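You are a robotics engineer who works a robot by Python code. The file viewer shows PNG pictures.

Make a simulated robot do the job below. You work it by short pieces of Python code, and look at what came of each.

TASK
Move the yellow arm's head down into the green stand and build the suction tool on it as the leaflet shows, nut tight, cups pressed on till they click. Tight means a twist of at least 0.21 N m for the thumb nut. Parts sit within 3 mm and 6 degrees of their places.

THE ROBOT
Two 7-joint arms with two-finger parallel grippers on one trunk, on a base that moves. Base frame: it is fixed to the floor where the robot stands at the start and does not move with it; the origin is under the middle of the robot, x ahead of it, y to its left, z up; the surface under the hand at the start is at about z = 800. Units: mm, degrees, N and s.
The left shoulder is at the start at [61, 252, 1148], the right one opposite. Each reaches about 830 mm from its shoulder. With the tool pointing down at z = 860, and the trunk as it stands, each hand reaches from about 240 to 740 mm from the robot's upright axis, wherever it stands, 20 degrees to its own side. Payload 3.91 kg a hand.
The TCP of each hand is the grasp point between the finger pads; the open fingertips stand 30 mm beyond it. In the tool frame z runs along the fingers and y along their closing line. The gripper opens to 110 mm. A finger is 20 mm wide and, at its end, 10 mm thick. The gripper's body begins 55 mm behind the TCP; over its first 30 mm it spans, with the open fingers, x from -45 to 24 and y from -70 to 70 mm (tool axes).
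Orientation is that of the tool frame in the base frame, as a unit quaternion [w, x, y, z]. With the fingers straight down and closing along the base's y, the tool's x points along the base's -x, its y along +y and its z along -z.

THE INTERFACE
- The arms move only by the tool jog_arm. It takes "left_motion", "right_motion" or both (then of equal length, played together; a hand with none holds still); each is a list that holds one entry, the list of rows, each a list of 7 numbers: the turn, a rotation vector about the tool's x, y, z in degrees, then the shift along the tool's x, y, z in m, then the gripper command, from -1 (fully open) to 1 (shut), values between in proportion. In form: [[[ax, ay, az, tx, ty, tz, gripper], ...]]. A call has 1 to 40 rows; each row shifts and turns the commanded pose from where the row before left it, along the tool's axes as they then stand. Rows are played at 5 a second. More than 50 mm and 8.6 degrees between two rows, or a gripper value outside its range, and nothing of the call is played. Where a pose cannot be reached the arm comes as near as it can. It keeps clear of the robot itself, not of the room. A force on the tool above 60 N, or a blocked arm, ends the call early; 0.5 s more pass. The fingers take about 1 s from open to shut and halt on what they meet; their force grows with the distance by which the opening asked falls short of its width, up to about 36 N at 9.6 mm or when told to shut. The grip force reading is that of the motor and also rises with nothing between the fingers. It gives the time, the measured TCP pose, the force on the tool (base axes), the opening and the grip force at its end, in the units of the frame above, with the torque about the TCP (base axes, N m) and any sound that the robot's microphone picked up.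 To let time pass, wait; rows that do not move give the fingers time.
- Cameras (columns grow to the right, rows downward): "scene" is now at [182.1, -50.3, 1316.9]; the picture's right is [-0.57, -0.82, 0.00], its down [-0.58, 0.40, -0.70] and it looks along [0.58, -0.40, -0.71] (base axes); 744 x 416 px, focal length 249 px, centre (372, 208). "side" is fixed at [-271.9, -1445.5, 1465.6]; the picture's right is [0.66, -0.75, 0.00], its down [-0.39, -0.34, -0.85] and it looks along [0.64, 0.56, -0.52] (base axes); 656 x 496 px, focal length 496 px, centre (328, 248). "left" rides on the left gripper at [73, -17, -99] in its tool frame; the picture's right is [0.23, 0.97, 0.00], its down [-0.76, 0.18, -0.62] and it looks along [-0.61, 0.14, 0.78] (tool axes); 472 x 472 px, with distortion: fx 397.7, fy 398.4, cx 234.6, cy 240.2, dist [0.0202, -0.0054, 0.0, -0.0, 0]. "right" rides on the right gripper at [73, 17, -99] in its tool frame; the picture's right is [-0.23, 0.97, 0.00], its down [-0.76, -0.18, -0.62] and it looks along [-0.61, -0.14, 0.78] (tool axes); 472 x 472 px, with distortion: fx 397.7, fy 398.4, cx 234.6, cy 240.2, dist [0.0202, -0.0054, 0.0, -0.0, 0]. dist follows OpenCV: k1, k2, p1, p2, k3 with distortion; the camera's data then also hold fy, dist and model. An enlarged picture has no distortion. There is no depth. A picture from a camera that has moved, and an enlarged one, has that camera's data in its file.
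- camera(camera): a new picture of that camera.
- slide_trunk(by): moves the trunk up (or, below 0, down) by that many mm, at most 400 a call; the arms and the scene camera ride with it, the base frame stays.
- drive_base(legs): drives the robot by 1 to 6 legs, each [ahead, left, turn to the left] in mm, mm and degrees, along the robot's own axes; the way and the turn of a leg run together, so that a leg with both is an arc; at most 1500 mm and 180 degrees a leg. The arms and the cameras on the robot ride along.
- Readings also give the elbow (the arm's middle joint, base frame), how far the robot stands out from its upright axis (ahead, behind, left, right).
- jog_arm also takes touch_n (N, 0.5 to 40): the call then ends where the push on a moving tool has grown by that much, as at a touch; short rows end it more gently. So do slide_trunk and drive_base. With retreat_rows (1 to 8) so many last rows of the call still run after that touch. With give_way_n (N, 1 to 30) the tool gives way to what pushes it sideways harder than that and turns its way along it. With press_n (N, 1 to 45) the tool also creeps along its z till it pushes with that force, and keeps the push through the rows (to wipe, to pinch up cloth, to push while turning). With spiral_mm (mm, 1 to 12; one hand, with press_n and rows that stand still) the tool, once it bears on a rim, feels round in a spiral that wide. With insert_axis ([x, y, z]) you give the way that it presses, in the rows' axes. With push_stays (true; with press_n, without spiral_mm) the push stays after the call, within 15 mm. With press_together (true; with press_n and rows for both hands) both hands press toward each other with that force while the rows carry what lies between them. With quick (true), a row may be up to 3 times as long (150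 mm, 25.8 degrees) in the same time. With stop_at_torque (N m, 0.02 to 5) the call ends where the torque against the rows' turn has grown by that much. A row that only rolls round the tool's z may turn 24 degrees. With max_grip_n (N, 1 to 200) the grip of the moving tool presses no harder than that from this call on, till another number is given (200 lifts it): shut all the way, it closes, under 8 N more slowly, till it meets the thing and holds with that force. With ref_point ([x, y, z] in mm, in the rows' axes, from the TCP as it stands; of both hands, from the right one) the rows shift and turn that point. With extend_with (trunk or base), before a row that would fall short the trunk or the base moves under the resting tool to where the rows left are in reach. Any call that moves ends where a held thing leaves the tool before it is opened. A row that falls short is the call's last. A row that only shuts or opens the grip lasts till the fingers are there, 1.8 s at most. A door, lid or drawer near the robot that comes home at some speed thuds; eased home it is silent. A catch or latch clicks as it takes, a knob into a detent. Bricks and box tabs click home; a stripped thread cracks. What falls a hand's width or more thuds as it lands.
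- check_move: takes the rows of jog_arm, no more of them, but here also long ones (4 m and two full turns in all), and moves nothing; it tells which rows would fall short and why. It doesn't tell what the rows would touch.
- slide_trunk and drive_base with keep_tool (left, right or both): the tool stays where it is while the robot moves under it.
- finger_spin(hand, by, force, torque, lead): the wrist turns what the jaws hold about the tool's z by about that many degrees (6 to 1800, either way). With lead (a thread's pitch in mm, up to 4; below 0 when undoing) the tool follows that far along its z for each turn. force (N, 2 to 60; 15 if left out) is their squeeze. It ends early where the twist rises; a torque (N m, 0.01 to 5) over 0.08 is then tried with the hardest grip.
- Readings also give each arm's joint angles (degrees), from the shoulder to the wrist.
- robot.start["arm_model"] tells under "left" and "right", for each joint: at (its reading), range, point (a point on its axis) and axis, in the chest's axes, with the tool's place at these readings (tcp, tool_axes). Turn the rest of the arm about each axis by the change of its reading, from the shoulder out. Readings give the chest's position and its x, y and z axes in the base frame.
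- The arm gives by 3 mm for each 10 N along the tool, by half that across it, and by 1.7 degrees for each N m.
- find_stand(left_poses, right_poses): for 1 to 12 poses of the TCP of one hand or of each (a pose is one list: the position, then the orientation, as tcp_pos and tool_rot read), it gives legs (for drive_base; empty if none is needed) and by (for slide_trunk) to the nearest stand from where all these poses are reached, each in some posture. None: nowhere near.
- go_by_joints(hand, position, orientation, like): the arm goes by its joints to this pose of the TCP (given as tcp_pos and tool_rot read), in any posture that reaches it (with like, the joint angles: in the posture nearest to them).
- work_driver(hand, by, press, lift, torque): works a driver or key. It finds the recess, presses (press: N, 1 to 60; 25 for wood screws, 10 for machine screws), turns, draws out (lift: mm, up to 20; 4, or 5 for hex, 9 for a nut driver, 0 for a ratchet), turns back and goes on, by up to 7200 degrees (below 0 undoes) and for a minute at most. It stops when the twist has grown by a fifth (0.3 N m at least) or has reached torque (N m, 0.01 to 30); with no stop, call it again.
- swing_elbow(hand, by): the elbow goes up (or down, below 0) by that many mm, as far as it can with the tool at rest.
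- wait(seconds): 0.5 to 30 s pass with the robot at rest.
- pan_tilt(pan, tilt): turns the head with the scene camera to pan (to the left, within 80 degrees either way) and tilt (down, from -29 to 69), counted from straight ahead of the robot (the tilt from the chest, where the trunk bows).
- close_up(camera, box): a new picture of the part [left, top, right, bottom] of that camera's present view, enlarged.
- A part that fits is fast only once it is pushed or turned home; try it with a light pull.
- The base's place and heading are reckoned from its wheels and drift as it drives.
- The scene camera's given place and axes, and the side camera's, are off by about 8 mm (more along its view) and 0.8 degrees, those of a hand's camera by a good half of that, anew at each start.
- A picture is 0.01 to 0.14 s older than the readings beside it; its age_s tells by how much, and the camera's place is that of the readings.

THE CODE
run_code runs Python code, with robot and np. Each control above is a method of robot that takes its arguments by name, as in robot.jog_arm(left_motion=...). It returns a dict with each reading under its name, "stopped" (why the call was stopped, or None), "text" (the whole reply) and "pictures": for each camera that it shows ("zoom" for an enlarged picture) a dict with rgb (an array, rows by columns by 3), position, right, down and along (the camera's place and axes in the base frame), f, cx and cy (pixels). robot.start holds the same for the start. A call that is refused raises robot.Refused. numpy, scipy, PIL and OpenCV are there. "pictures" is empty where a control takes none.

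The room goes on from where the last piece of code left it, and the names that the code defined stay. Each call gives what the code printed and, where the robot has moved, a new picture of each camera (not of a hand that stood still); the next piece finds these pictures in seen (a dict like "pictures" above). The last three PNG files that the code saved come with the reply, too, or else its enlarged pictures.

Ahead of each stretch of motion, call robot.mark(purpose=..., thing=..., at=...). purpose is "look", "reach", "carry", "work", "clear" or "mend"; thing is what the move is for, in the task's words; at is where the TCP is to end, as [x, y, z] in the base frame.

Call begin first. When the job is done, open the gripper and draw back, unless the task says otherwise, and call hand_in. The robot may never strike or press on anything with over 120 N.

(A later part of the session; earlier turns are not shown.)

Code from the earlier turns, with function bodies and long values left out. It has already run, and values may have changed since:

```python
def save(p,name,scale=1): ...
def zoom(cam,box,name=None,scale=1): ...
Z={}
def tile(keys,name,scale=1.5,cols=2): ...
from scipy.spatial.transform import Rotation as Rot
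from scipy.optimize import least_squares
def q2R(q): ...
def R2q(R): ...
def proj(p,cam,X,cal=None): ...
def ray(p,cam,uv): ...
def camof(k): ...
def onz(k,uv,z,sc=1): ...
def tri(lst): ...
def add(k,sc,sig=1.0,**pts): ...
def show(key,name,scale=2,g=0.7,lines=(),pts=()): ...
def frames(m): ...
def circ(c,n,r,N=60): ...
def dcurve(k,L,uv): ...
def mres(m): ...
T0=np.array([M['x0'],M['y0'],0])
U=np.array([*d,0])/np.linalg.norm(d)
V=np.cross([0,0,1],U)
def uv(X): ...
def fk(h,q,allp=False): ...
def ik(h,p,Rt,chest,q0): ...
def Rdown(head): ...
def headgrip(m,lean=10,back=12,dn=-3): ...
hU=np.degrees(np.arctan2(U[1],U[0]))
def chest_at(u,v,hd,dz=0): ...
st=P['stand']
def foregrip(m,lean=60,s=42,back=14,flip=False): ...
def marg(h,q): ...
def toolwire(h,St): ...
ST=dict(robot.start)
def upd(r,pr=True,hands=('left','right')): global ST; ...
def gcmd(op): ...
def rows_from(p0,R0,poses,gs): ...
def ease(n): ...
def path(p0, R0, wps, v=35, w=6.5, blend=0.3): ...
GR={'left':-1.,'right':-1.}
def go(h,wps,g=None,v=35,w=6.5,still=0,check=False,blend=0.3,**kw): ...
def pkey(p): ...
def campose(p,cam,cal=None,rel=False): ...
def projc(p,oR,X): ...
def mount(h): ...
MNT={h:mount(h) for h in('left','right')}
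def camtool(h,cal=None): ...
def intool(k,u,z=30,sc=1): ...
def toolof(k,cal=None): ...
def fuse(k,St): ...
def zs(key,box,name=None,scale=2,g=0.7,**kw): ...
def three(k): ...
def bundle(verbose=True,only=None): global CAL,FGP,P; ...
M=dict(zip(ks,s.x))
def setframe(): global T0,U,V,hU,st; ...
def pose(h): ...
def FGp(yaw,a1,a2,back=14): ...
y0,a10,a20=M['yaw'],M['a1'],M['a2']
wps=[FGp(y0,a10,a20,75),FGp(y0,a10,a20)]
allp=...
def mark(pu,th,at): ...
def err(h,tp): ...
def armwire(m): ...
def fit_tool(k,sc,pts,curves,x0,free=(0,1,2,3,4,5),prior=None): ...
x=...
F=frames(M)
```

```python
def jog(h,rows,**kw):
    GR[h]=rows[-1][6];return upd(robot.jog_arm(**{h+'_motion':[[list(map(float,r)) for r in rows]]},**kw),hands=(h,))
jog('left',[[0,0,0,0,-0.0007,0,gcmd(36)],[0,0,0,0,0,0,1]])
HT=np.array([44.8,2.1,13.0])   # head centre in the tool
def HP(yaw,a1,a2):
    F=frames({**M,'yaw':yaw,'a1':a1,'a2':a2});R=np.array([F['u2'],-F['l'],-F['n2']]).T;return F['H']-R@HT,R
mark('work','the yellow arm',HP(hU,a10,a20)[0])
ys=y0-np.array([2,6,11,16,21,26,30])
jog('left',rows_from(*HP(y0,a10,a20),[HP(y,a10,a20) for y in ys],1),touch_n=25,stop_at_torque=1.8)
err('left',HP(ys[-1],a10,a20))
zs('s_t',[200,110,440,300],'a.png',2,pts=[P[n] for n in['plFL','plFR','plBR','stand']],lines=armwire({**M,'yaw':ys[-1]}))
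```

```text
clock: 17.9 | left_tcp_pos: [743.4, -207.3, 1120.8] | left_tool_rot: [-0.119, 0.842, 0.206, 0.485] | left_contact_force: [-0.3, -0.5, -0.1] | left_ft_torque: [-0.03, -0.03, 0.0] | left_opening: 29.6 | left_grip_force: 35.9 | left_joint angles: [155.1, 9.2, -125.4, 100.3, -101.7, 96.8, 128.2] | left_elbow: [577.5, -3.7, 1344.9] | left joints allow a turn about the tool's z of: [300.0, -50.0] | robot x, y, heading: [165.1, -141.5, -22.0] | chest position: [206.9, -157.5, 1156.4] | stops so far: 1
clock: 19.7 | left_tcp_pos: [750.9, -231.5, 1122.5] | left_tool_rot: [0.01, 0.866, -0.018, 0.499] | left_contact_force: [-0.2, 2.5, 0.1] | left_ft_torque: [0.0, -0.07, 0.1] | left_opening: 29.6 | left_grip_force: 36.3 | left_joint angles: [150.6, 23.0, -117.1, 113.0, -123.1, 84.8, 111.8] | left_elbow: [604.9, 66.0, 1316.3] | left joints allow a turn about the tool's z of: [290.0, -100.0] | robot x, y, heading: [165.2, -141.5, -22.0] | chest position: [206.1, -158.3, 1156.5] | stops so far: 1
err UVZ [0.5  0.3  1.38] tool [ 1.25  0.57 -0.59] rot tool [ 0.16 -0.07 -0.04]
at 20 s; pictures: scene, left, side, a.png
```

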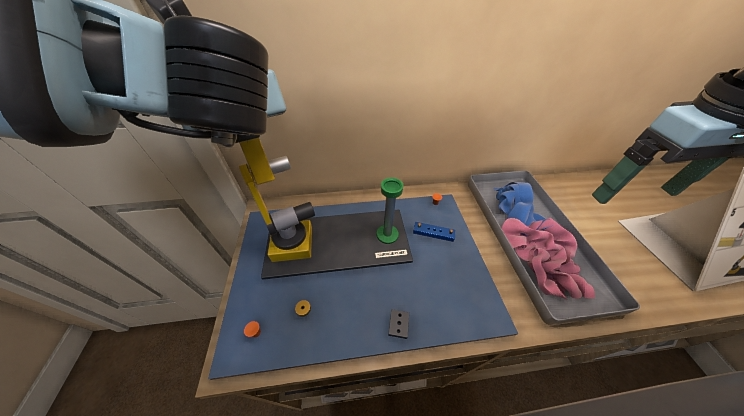

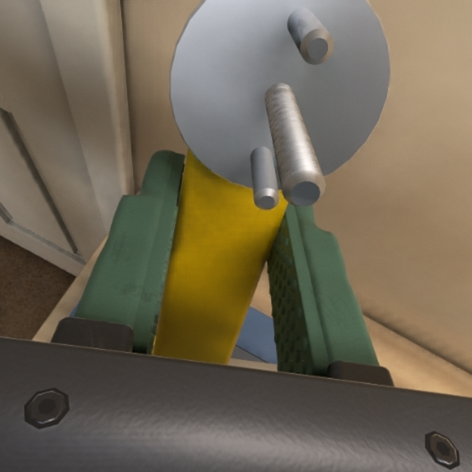

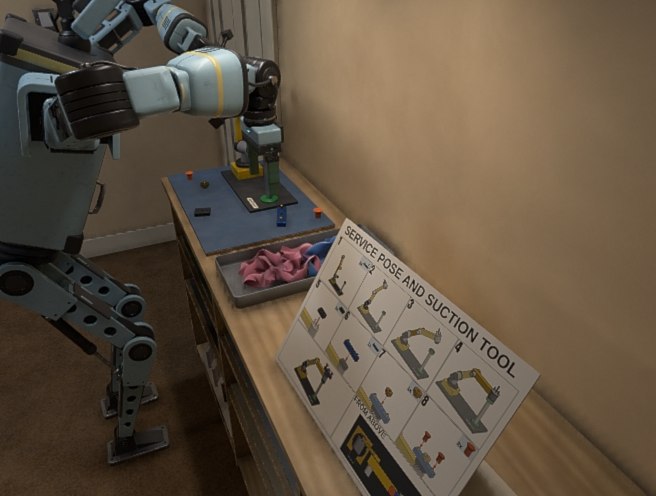

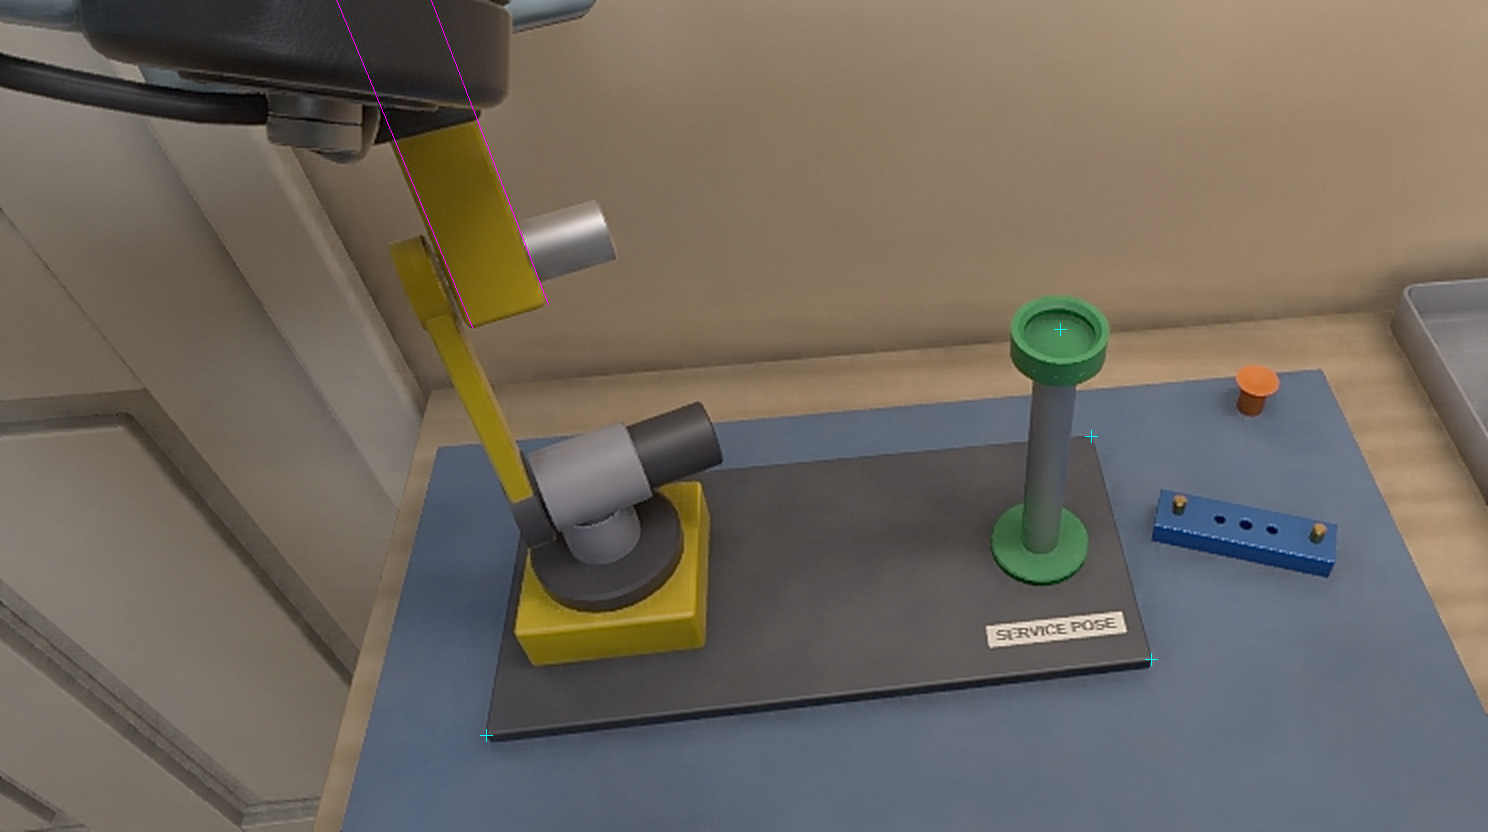

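```python
y1=ys[-1];ys=y1+(hU-y1)*ease(18)
r=jog('left',rows_from(*HP(y1,a10,a20),[HP(y,a10,a20) for y in ys],1),touch_n=25,stop_at_torque=1.8)
err('left',HP(hU,a10,a20))
if r['stopped'] is None and np.linalg.norm(r['left_contact_force'])<12:
    mark('work','the yellow arm',HP(hU,50,25)[0])
    aa=a10+(50-a10)*ease(14)
    r=jog('left',rows_from(*HP(hU,a10,a20),[HP(hU,a,a-a10+a20) for a in aa],1),touch_n=25)
    cur=(hU,50,50-a10+a20);err('left',HP(*cur))
    zs('s_t',[220,70,480,290],'a.png',2,pts=[P[n] for n in['plFL','plFR','plBR','stand']],lines=armwire({**M,'yaw':hU,'a1':50,'a2':25}))
```

```text
clock: 24.2 | left_tcp_pos: [688.5, -275.8, 1121.6] | left_tool_rot: [-0.41, -0.484, 0.722, -0.277] | left_contact_force: [2.3, 2.1, -0.4] | left_ft_torque: [0.19, -0.18, 0.18] | left_opening: 30.1 | left_grip_force: 35.6 | left_joint angles: [121.2, 42.8, -85.8, 94.3, -43.3, 53.0, -50.6] | left_elbow: [637.2, 162.1, 1175.0] | left joints allow a turn about the tool's z of: [130.0, -270.0] | robot x, y, heading: [165.2, -141.5, -22.0] | chest position: [206.5, -158.8, 1156.3] | stops so far: 1
err UVZ [1.44 1.1  1.42] tool [ 1.96 -1.1   0.54] rot tool [ 0.3  -0.64 -0.06]
clock: 29.9 | left_tcp_pos: [645.7, -377.4, 1057.2] | left_tool_rot: [-0.176, -0.541, 0.814, -0.118] | left_contact_force: [2.7, 2.0, 0.3] | left_ft_torque: [0.22, -0.05, -0.26] | left_opening: 29.7 | left_grip_force: 36.7 | left_joint angles: [134.7, 13.8, -103.3, 81.4, -58.7, 63.1, -29.7] | left_elbow: [628.0, -1.2, 1248.7] | left joints allow a turn about the tool's z of: [150.0, -240.0] | robot x, y, heading: [165.1, -141.5, -22.0] | chest position: [206.4, -158.6, 1155.9] | stops so far: 1
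err UVZ [0.84 0.73 1.13] tool [ 1.24 -0.73 -0.67] rot tool [-0.02 -0.52  0.21]
at 30 s; pictures: scene, left, side, a.png
```

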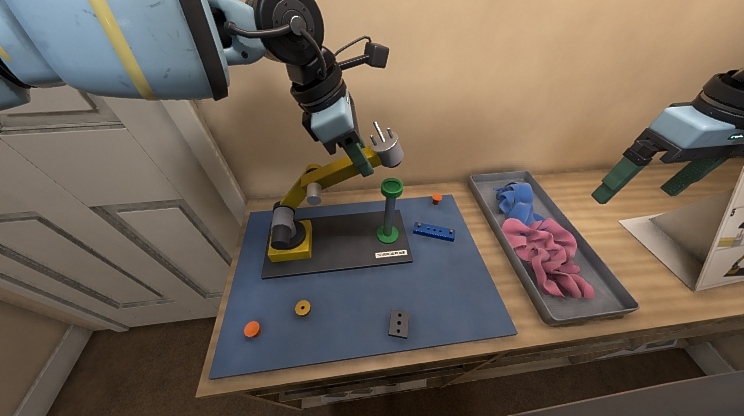

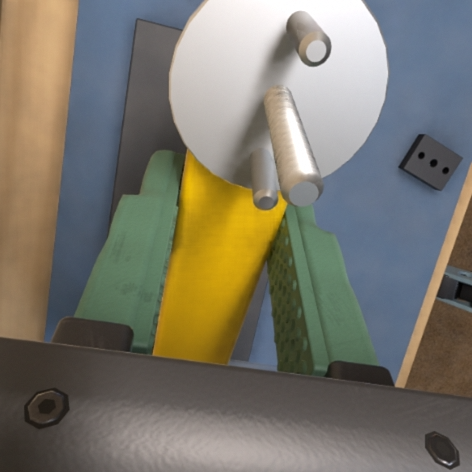

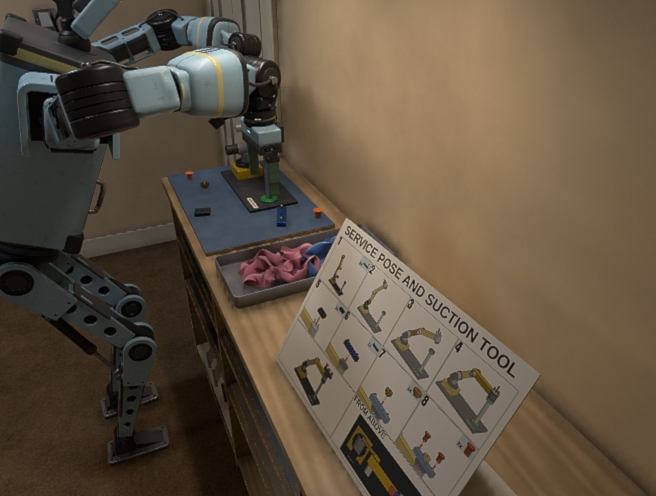

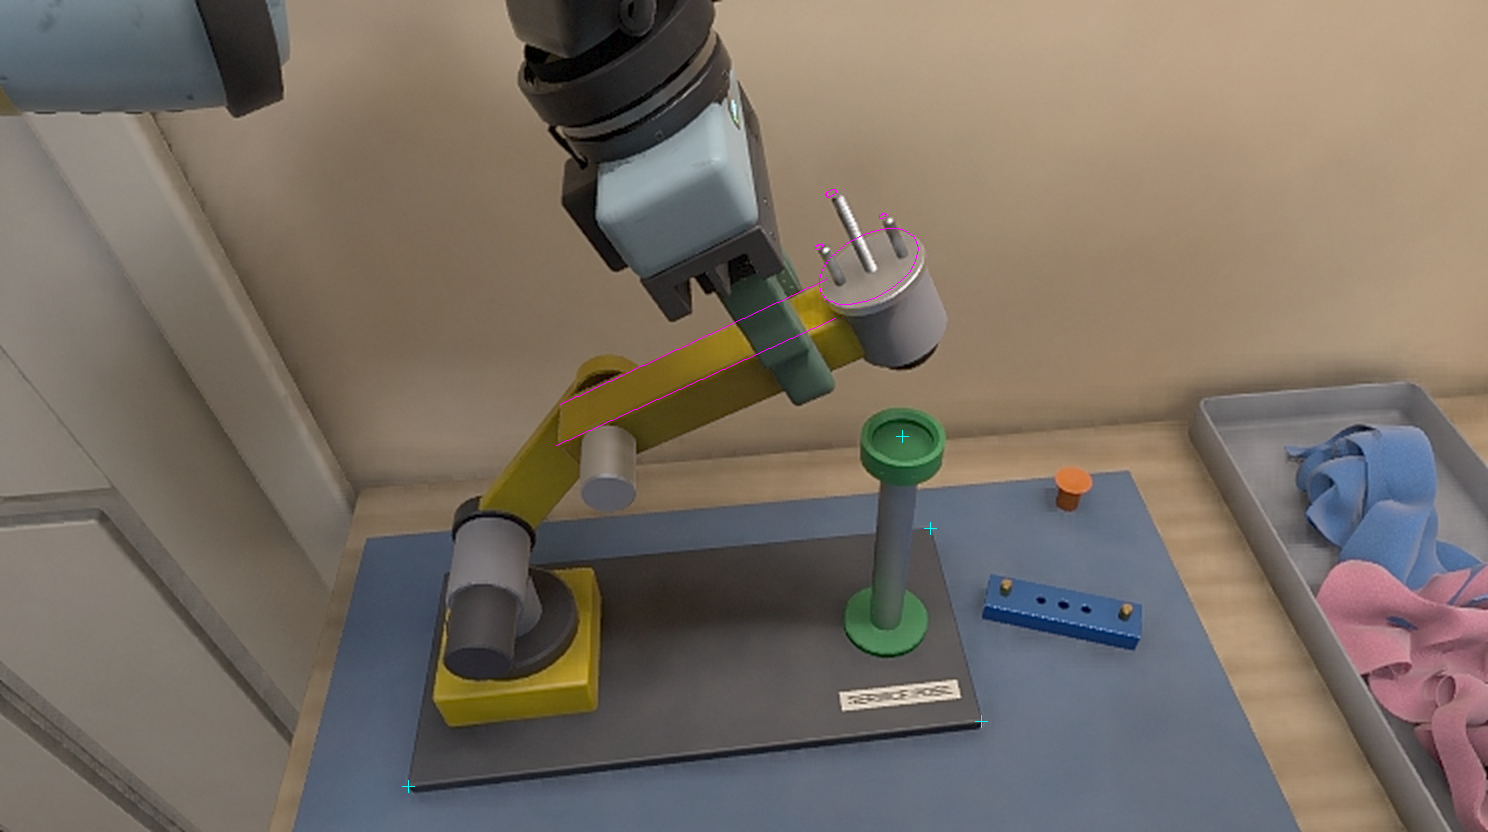

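```python
zs('s_h1',[290,115,450,207],'a.png',2,pts=[P['stand']])
zs('l_a3',[0,0,472,472],'b.png',2.5,pts=[P[n] for n in['spM','spN','spF','plBR']]);three('l_a3')
```

```text
l_a3 tcp [ 645.7 -377.4 1057.2] cam-tcp [-0.   -1.81  0.25] fk-tcp [-0.35 -0.34 -1.05] fit-tcp [ 0.01 -0.81  0.15]
at 30 s; pictures: a.png, b.png
```

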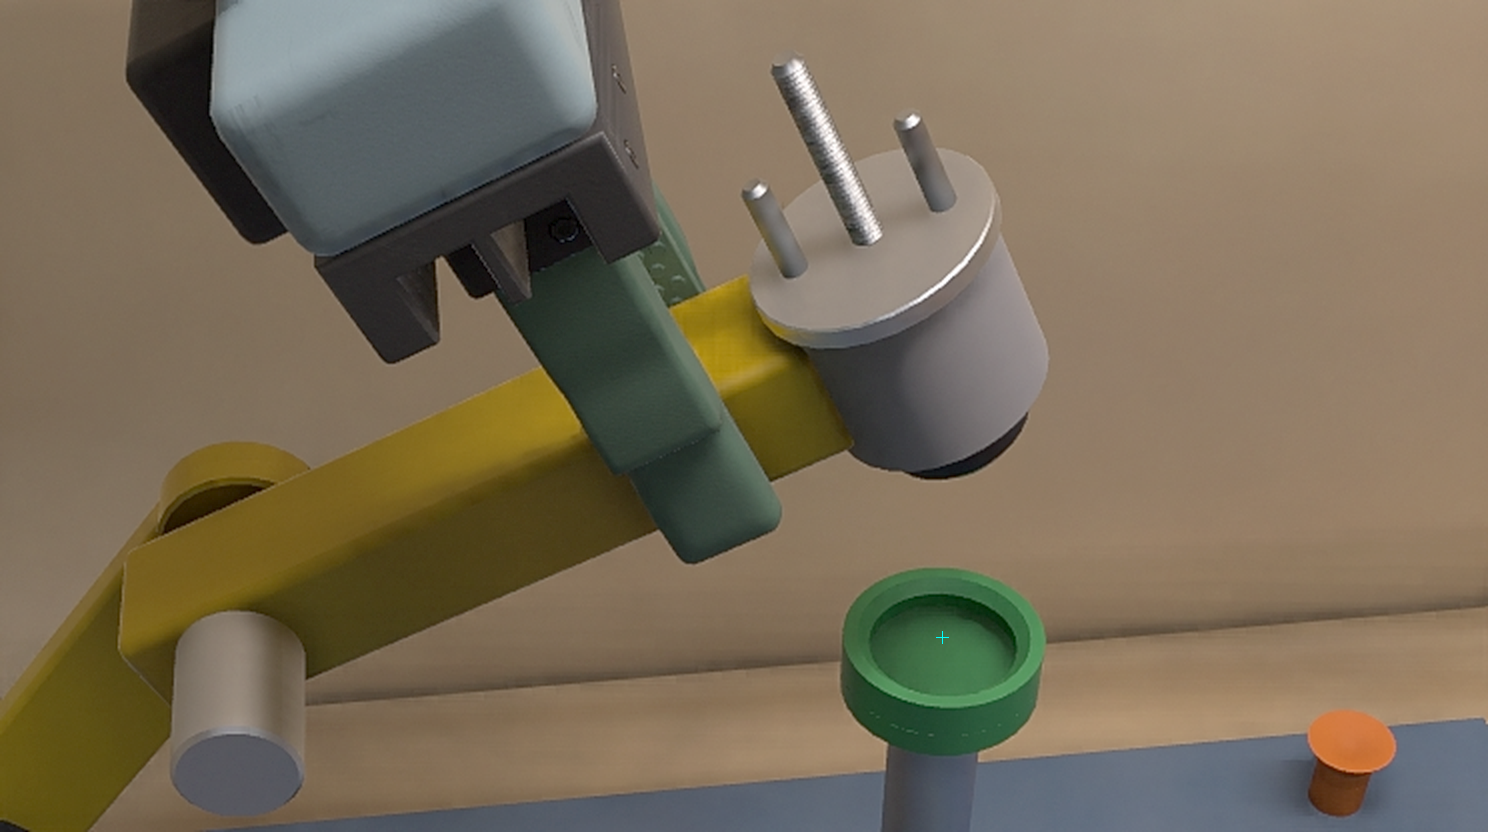

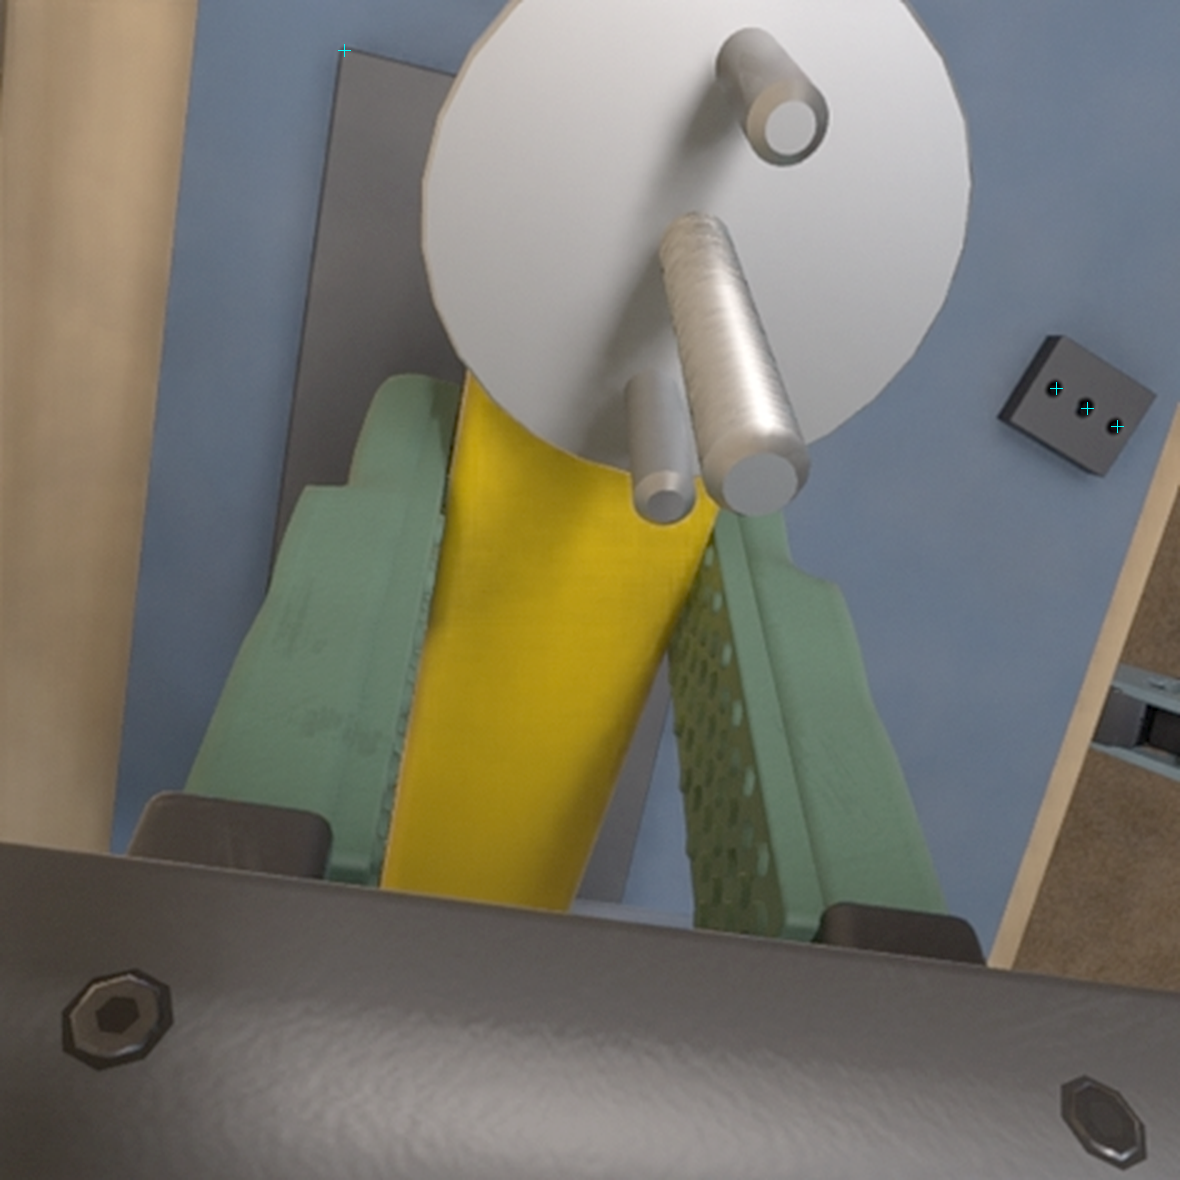

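```python
x=fit_tool('l_a3',2.5,[((0,0,-57),(759,484)),((14,0,-38),(790,127)),((-14,0,-38),(665,504))],[(circ([0,0,-20],[0,0,1],21.9,200),[(422,200),(971,180),(510,0),(912,0),(600,464),(920,350)])],[44,0,14,0,0,0],prior=[9,9,9,1,1,1])
pts=[]
for n,a,b in[('st',(786,60),(759,484)),('A',(906,117),(790,127)),('B',(753,185),(665,504))]:
    X,e=tri([('s_h1',2,a),('l_a3',2.5,b)]);print(n,uv(X),e)
F=frames({**M,'yaw':hU,'a1':50,'a2':cur[2]});print('model',uv(F['H']+57*F['n2']),uv(F['H']+38*F['n2']+14*F['u2']),uv(F['H']+38*F['n2']-14*F['u2']),uv(F['H']))
p,R=toolof('l_a3');print('H by hand',uv(p+R@x[:3]))
def rr(y):
    F=frames({**M,'yaw':y[0],'a1':y[1],'a2':y[2]});H,n2,u2=F['H'],F['n2'],F['u2']
    X=[H+57*n2,H+38*n2+14*u2,H+38*n2-14*u2,H+20*n2,F['E']-44*F['l']];u=[(786,60),(906,117),(753,185),(869,236),(237,774)]
    return np.concatenate([(proj(Z['s_h1'],'scene',X)-np.array(u)/2+[.5,0]).ravel(),(H-(p+R@x[:3]))/1.0])
s=least_squares(rr,[hU,50,25]);print(s.x-[hU,0,0],s.fun)
print([uv(onz('s_h1',u,982,2)) for u in[(843,637),(1045,637),(858,637),(1030,637)]],[uv(onz('s_h1',u,979,2)) for u in[(869,645),(1017,645)]])
```

```text
fit [45.09  1.51 13.28  0.06  0.31 -0.11] res [-0.3  2.2  0.6 -4.2 -0.8  1.   0.9 -0.5  1.9  1.7  0.8  1.7  0.1  0.2 -0.1  0.1  0.3 -0.1]
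st [ 181.79    0.52 1113.9 ] [0.38, 0.38]
A [ 202.2     0.47 1102.16] [0.31, 0.31]
B [ 176.75    0.69 1091.18] [0.2, 0.2]
model [ 179.91   -0.   1114.97] [ 200.6    -0.   1103.63] [ 175.21   -0.   1091.84] [ 203.9    -0.   1063.27]
H by hand [ 205.09    1.12 1063.86]
[ 0.6  50.03 23.75] [-0.49  0.44 -0.52  0.19 -0.16  1.32 -1.32 -1.07  0.17  1.49  0.99 -0.32 -3.12]
[array([196.65,   2.57, 982.  ]), array([238.16,  -2.58, 982.  ]), array([199.73,   2.19, 982.  ]), array([235.08,  -2.19, 982.  ])] [array([202.25,   2.63, 979.  ]), array([232.84,  -1.16, 979.  ])]
at 30 s; pictures: none, as the robot has not moved
```

```python
aa=[24,22,19.5,17,14.5,12,9.5,7.5,6,5,4.2,3.5,2.8,2.1,1.5,1.0,0.5,0.0]
pp=[]
for a in aa:
    p,R=HP(hU,50,a);t=min(1,(25-a)/18);pp.append((p+t*(-1.0*U-0.7*V),R))
for i in range(4): pp.append((pp[-1][0]-[0,0,0.9],pp[-1][1]))
mark('work',"the yellow arm's head into the green stand",pp[-5][0])
r=jog('left',rows_from(*HP(*cur),pp,1),touch_n=8)
err('left',HP(hU,50,0))
zs('s_h2',[280,120,450,215],'a.png',2,pts=[P['stand']],lines=armwire({**M,'yaw':hU,'a1':50,'a2':0}))
```

```text
clock: 34.5 | left_tcp_pos: [637.9, -391.9, 1019.8] | left_tool_rot: [-0.009, -0.553, 0.833, -0.007] | left_contact_force: [-1.7, -3.4, 0.9] | left_ft_torque: [-0.25, 0.12, 0.07] | left_opening: 29.7 | left_grip_force: 36.5 | left_joint angles: [137.3, -2.5, -112.0, 68.5, -60.5, 77.1, -27.3] | left_elbow: [591.8, -85.8, 1259.1] | left joints allow a turn about the tool's z of: [150.0, -140.0] | robot x, y, heading: [165.1, -141.5, -22.0] | chest position: [206.2, -159.7, 1156.3] | stops so far: 1 | stopped in row 21 (left hand): the force on the tool changed by as much as was asked; the commanded pose now lies on the row's line, as far along as the tool got
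err UVZ [ 2.67 -0.49  2.8 ] tool [ 2.67  0.49 -2.8 ] rot tool [0.09 1.22 0.25]
at 34 s; pictures: scene, left, side, a.png
```

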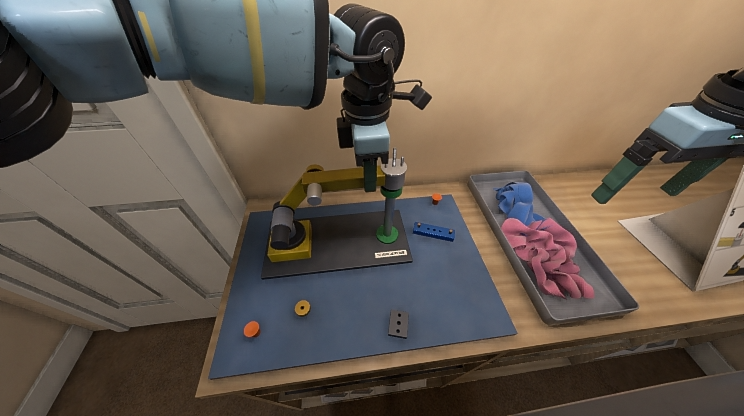

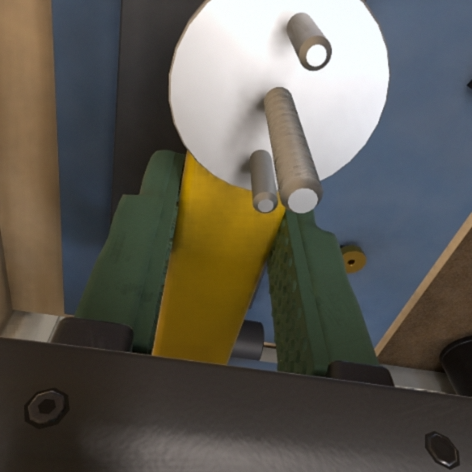

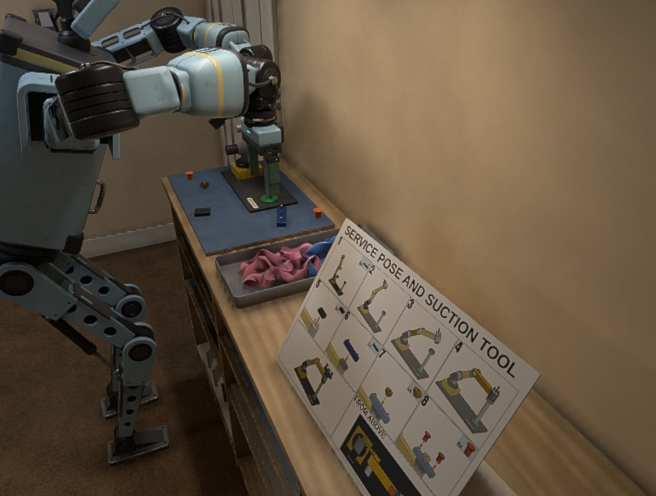

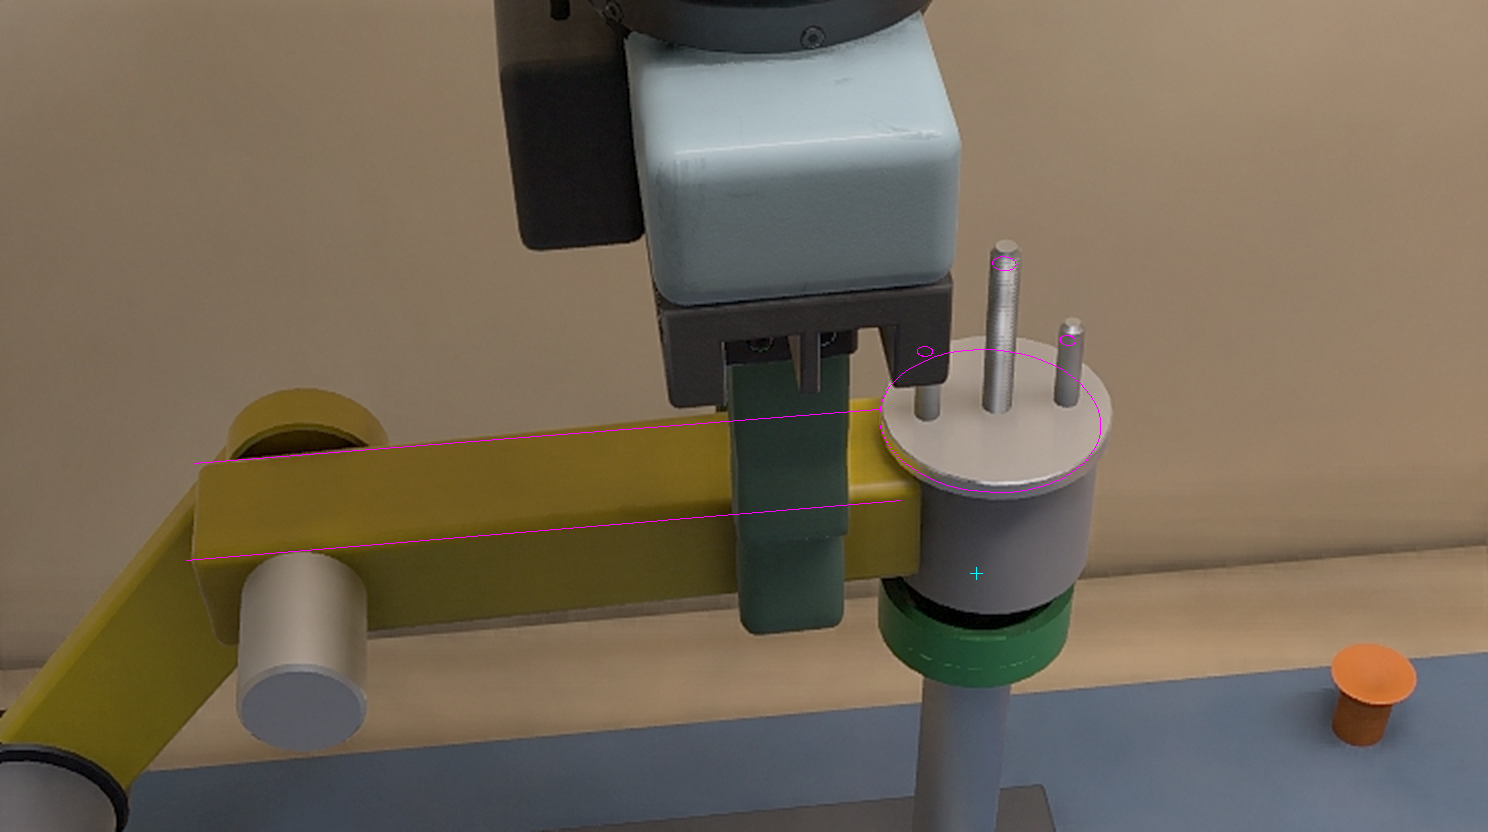

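```python
F=frames({**M,'yaw':hU+0.3,'a1':49.8,'a2':24.2});H,n2=F['H'],F['n2']
show('s_h1','b.png',2,lines=[circ(H+20*n2,n2,22),circ(H-18*n2,n2,20),circ(H-30*n2,n2,14),circ(st,[0,0,1],21),circ(st,[0,0,1],18),circ(st-[0,0,3],[0,0,1],15),circ(st-[0,0,9],[0,0,1],15),circ(st-[0,0,15],[0,0,1],21)])
zs('s_h3',[340,143,450,205],'a.png',2,0.55)
def rr(y):
    F=frames({**M,'yaw':hU+y[0],'a1':y[1],'a2':y[2]});H,n2,u2=F['H'],F['n2'],F['u2']
    X=[H+57*n2,H+38*n2+14*u2,H+20*n2,F['E']-44*F['l']];u=[(1006,247),(1073,324),(997,404),(303,711)]
    return np.concatenate([(proj(Z['s_h2'],'scene',X)-np.array(u)/2).ravel(),[y[0]/0.3]])
s=least_squares(rr,[0,50,0]);print(s.x,s.fun,uv(frames({**M,'yaw':hU+s.x[0],'a1':s.x[1],'a2':s.x[2]})['H']))
```

```text
[ 0.38 48.79  1.66] [-0.6   0.73 -0.86 -0.24 -0.66  0.06  0.37  2.16  1.27] [ 218.76    1.46 1006.77]
at 34 s; pictures: b.png, a.png
```

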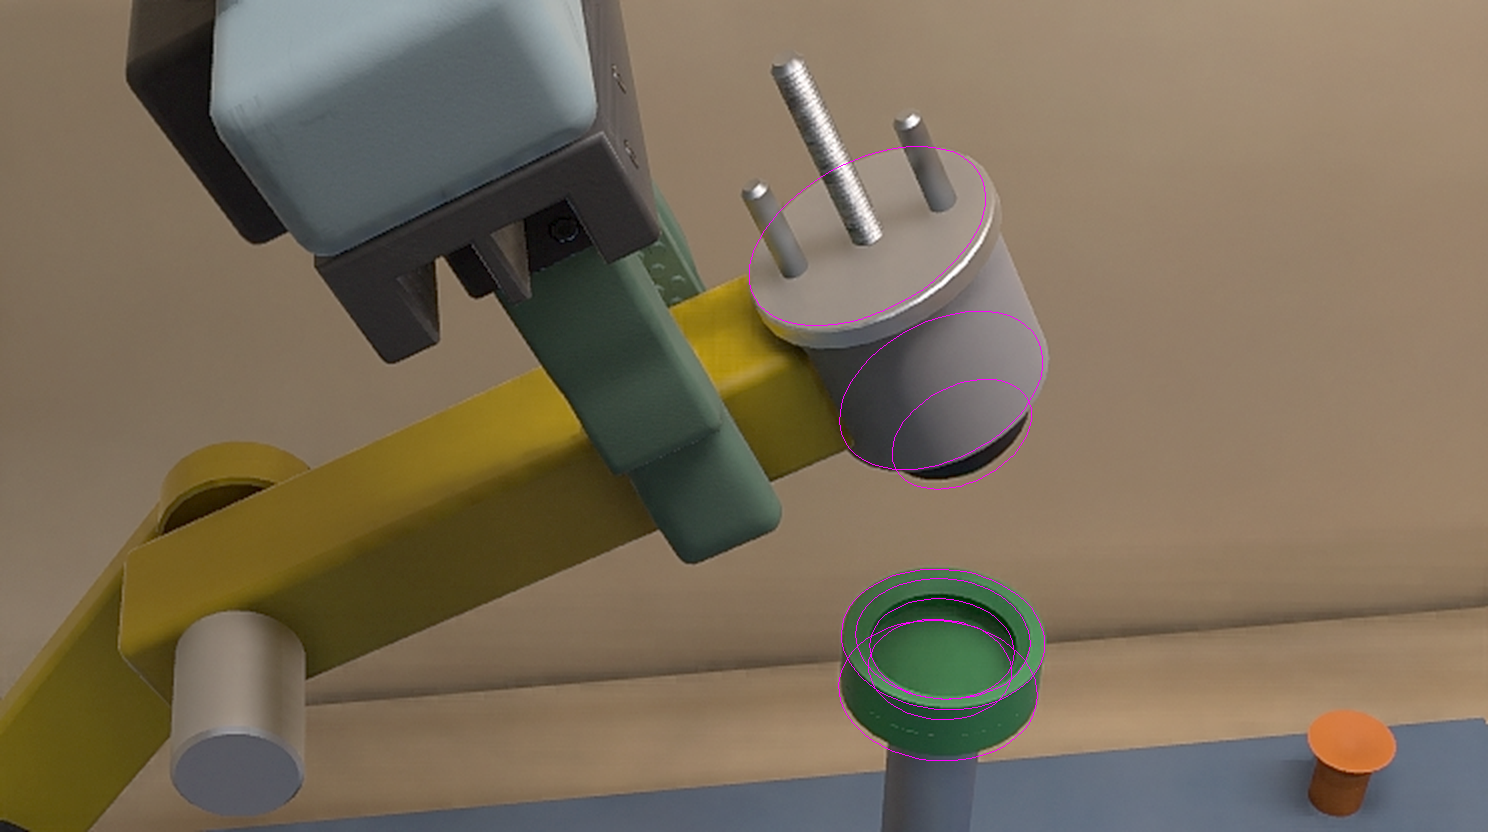

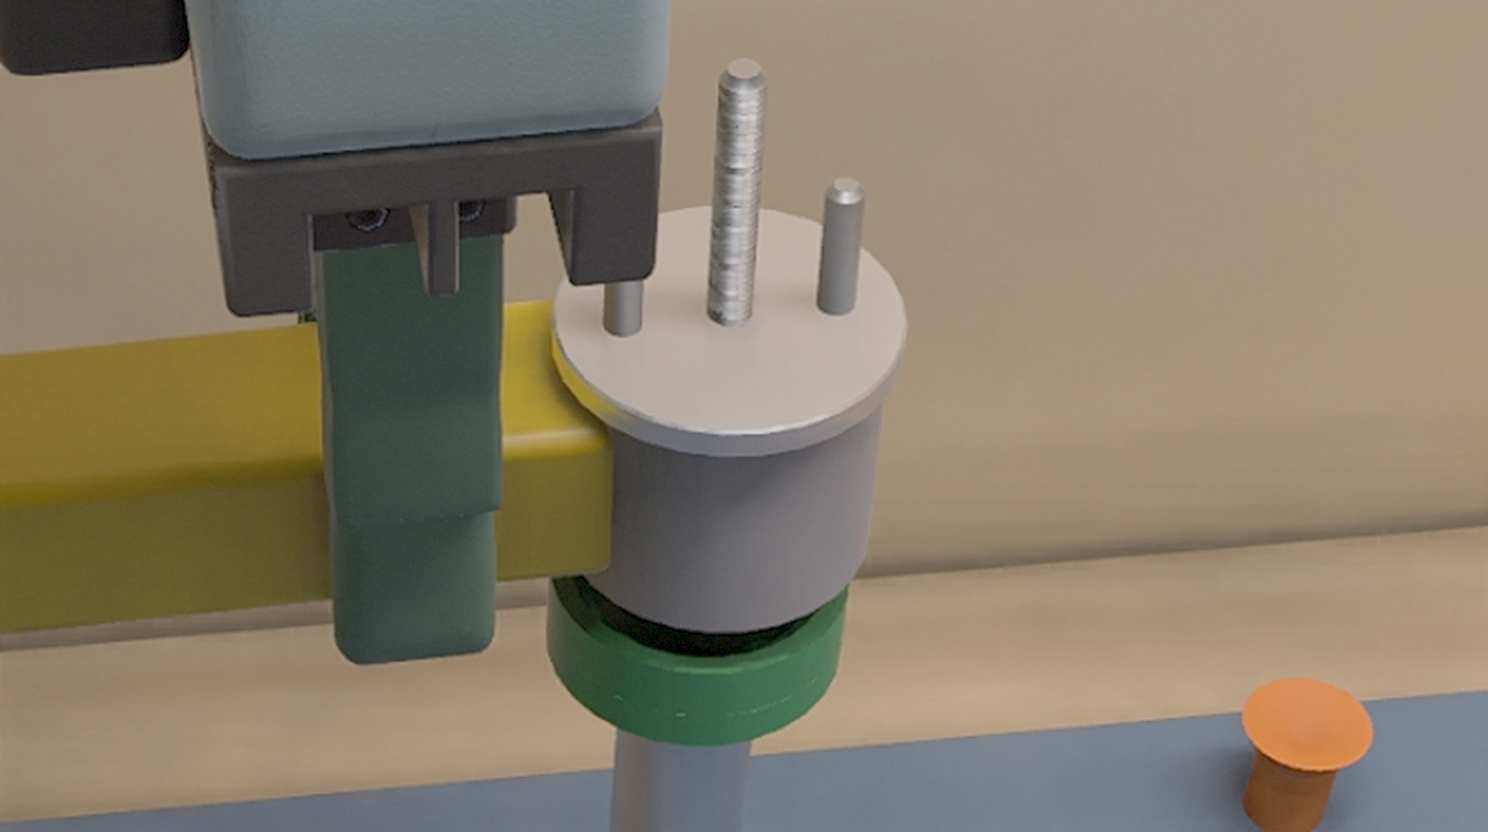

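```python
r=jog('left',[[0,-0.3,0,-0.0006,0.0001,0,1]]*4+[[0,0,0,0,0,0,1]]*4,press_n=8)
err('left',HP(hU,50,0))
zs('s_h4',[340,143,450,205],'a.png',2,0.55)
zs('s_h2',[280,120,450,215],'b.png',2,pts=[P['stand']],lines=armwire({**M,'yaw':hU,'a1':50,'a2':0}))
```

```text
clock: 36.2 | left_tcp_pos: [638.0, -392.9, 1018.9] | left_tool_rot: [0.006, -0.553, 0.833, 0.003] | left_contact_force: [-1.2, -11.9, 7.7] | left_mean force: [-1.68, -11.18, 5.53] | left_ft_torque: [-0.07, 0.25, -0.23] | left_opening: 29.7 | left_grip_force: 35.8 | left_joint angles: [137.3, -3.6, -112.5, 67.6, -60.8, 78.5, -27.4] | left_elbow: [584.4, -92.8, 1258.3] | left joints allow a turn about the tool's z of: [150.0, -130.0] | robot x, y, heading: [165.1, -141.5, -22.0] | chest position: [204.6, -160.1, 1157.4] | stops so far: 1
err UVZ [ 2.42 -0.53  1.27] tool [ 2.42  0.53 -1.27] rot tool [ 0.09 -0.79  0.3 ]
at 36 s; pictures: scene, side, a.png, b.png
```

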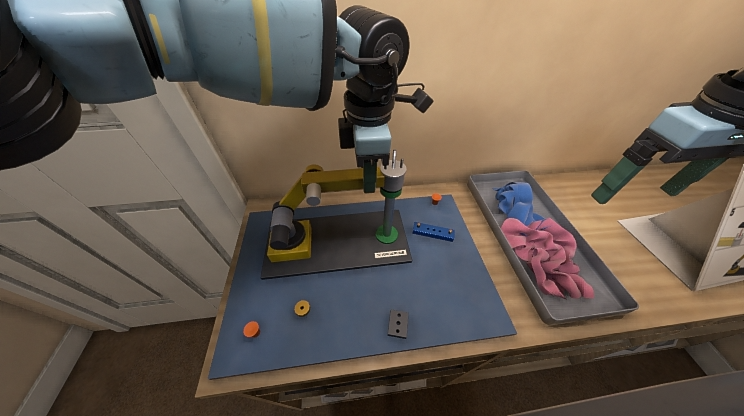

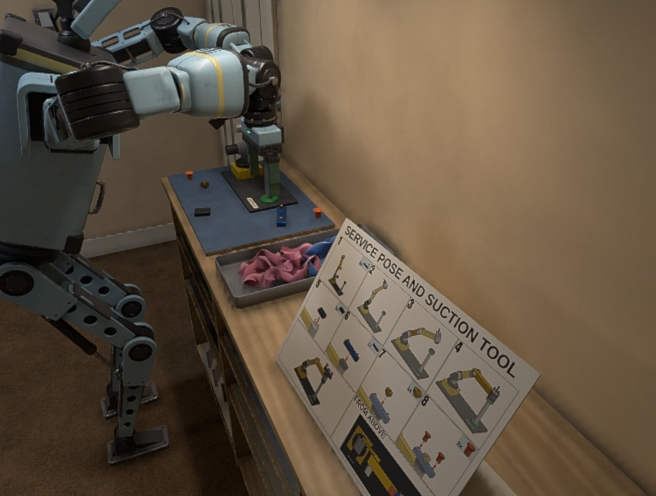

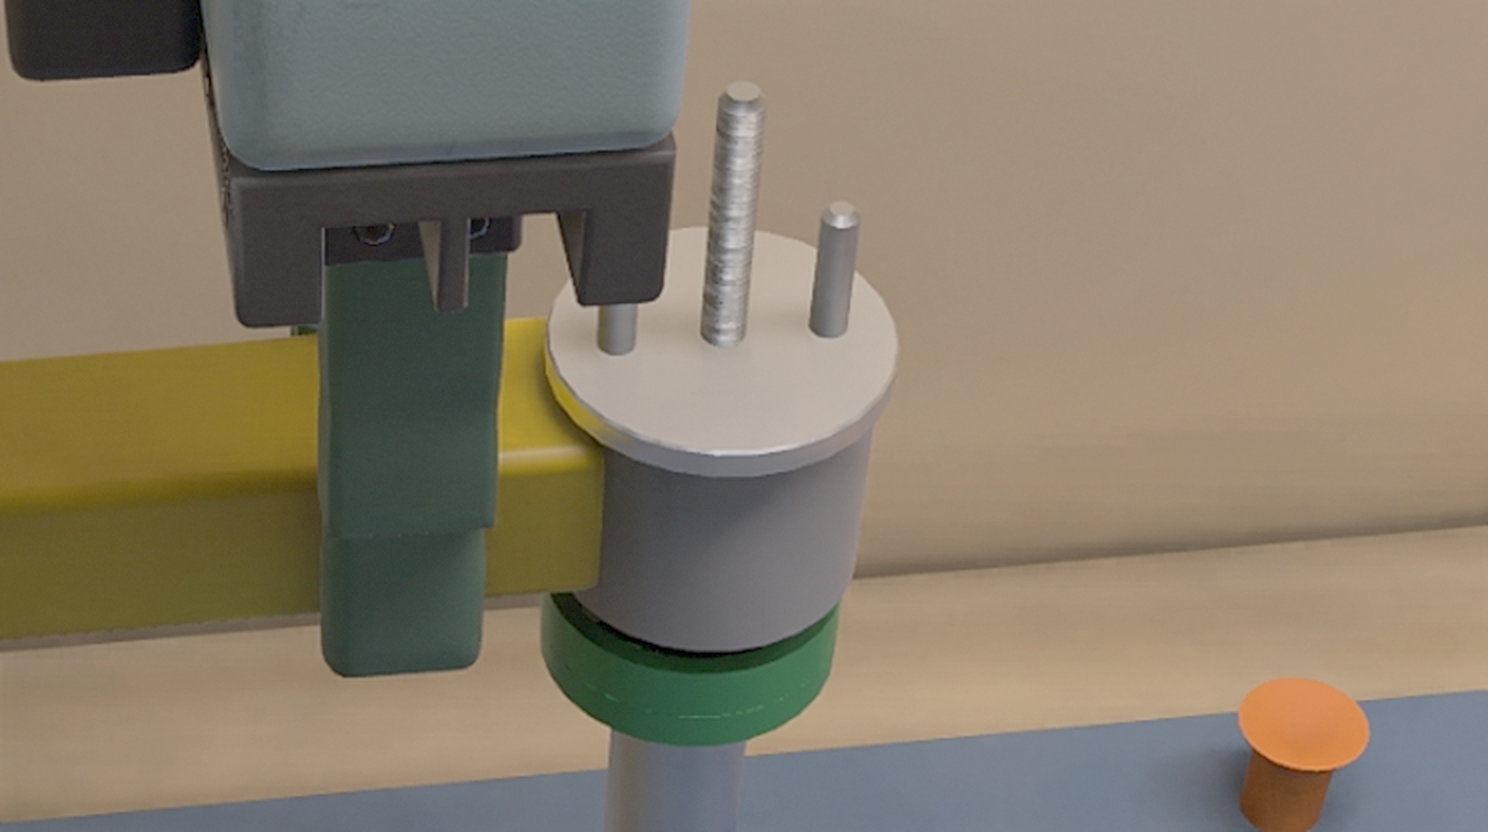

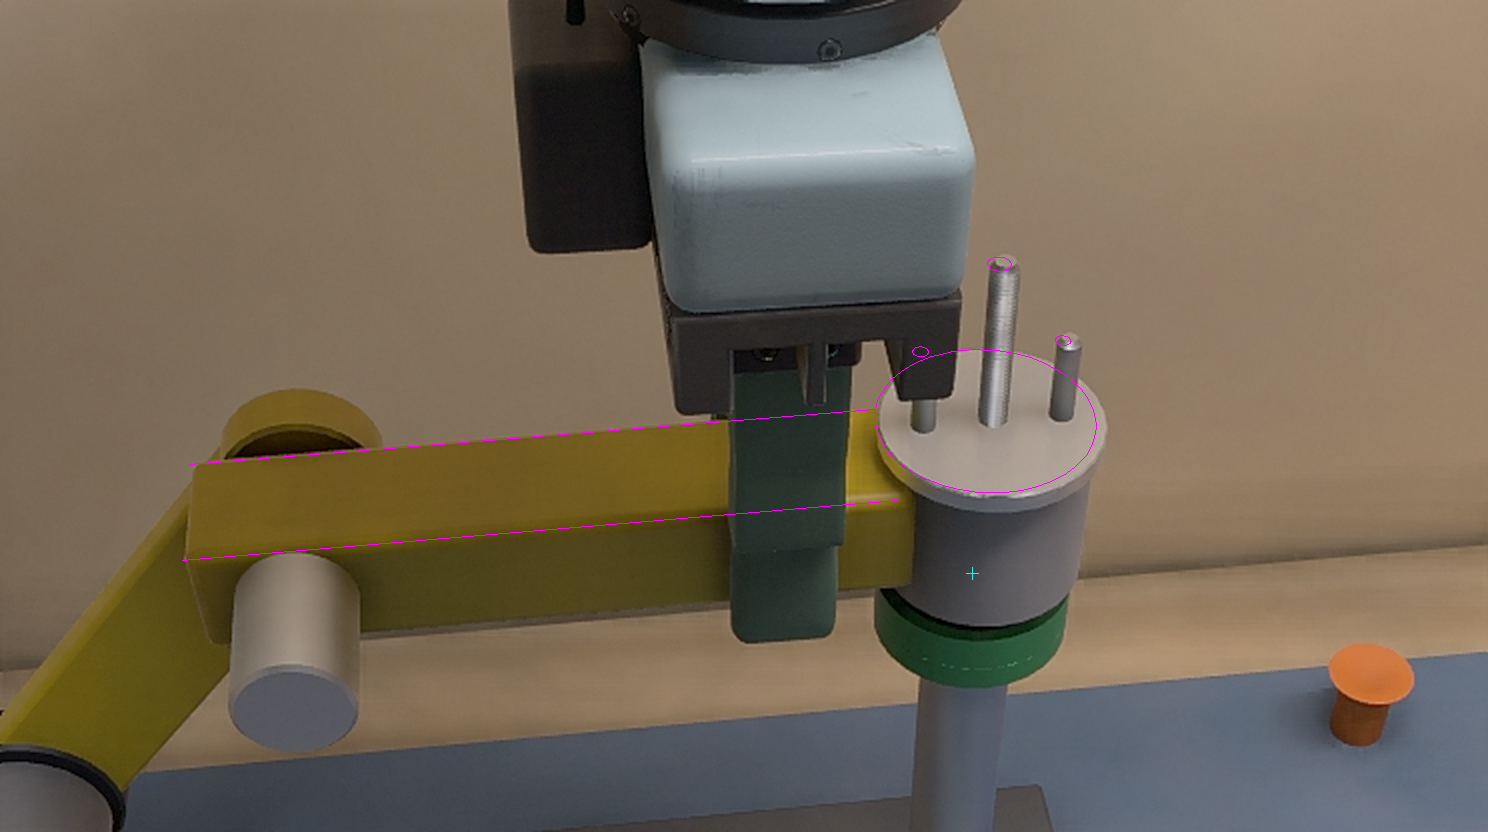

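```python
r=jog('left',[[0,0,0,0,0,0,1]]*6,press_n=16)
err('left',HP(hU,50,0))
zs('s_h5',[340,143,450,205],'a.png',2,0.55)
```

```text
clock: 37.6 | left_tcp_pos: [638.0, -392.7, 1018.9] | left_tool_rot: [0.006, -0.553, 0.833, 0.003] | left_contact_force: [-1.8, -11.5, 14.1] | left_mean force: [-1.56, -11.29, 14.98] | left_ft_torque: [-0.07, 0.24, -0.22] | left_opening: 29.7 | left_grip_force: 35.9 | left_joint angles: [137.2, -3.6, -112.5, 67.5, -60.9, 78.6, -27.4] | left_elbow: [584.6, -92.1, 1258.0] | left joints allow a turn about the tool's z of: [150.0, -130.0] | robot x, y, heading: [165.1, -141.5, -22.0] | chest position: [204.2, -159.8, 1157.4] | stops so far: 1
err UVZ [ 2.3  -0.62  1.27] tool [ 2.3   0.62 -1.27] rot tool [ 0.12 -0.8   0.3 ]
at 38 s; pictures: scene, side, a.png
```

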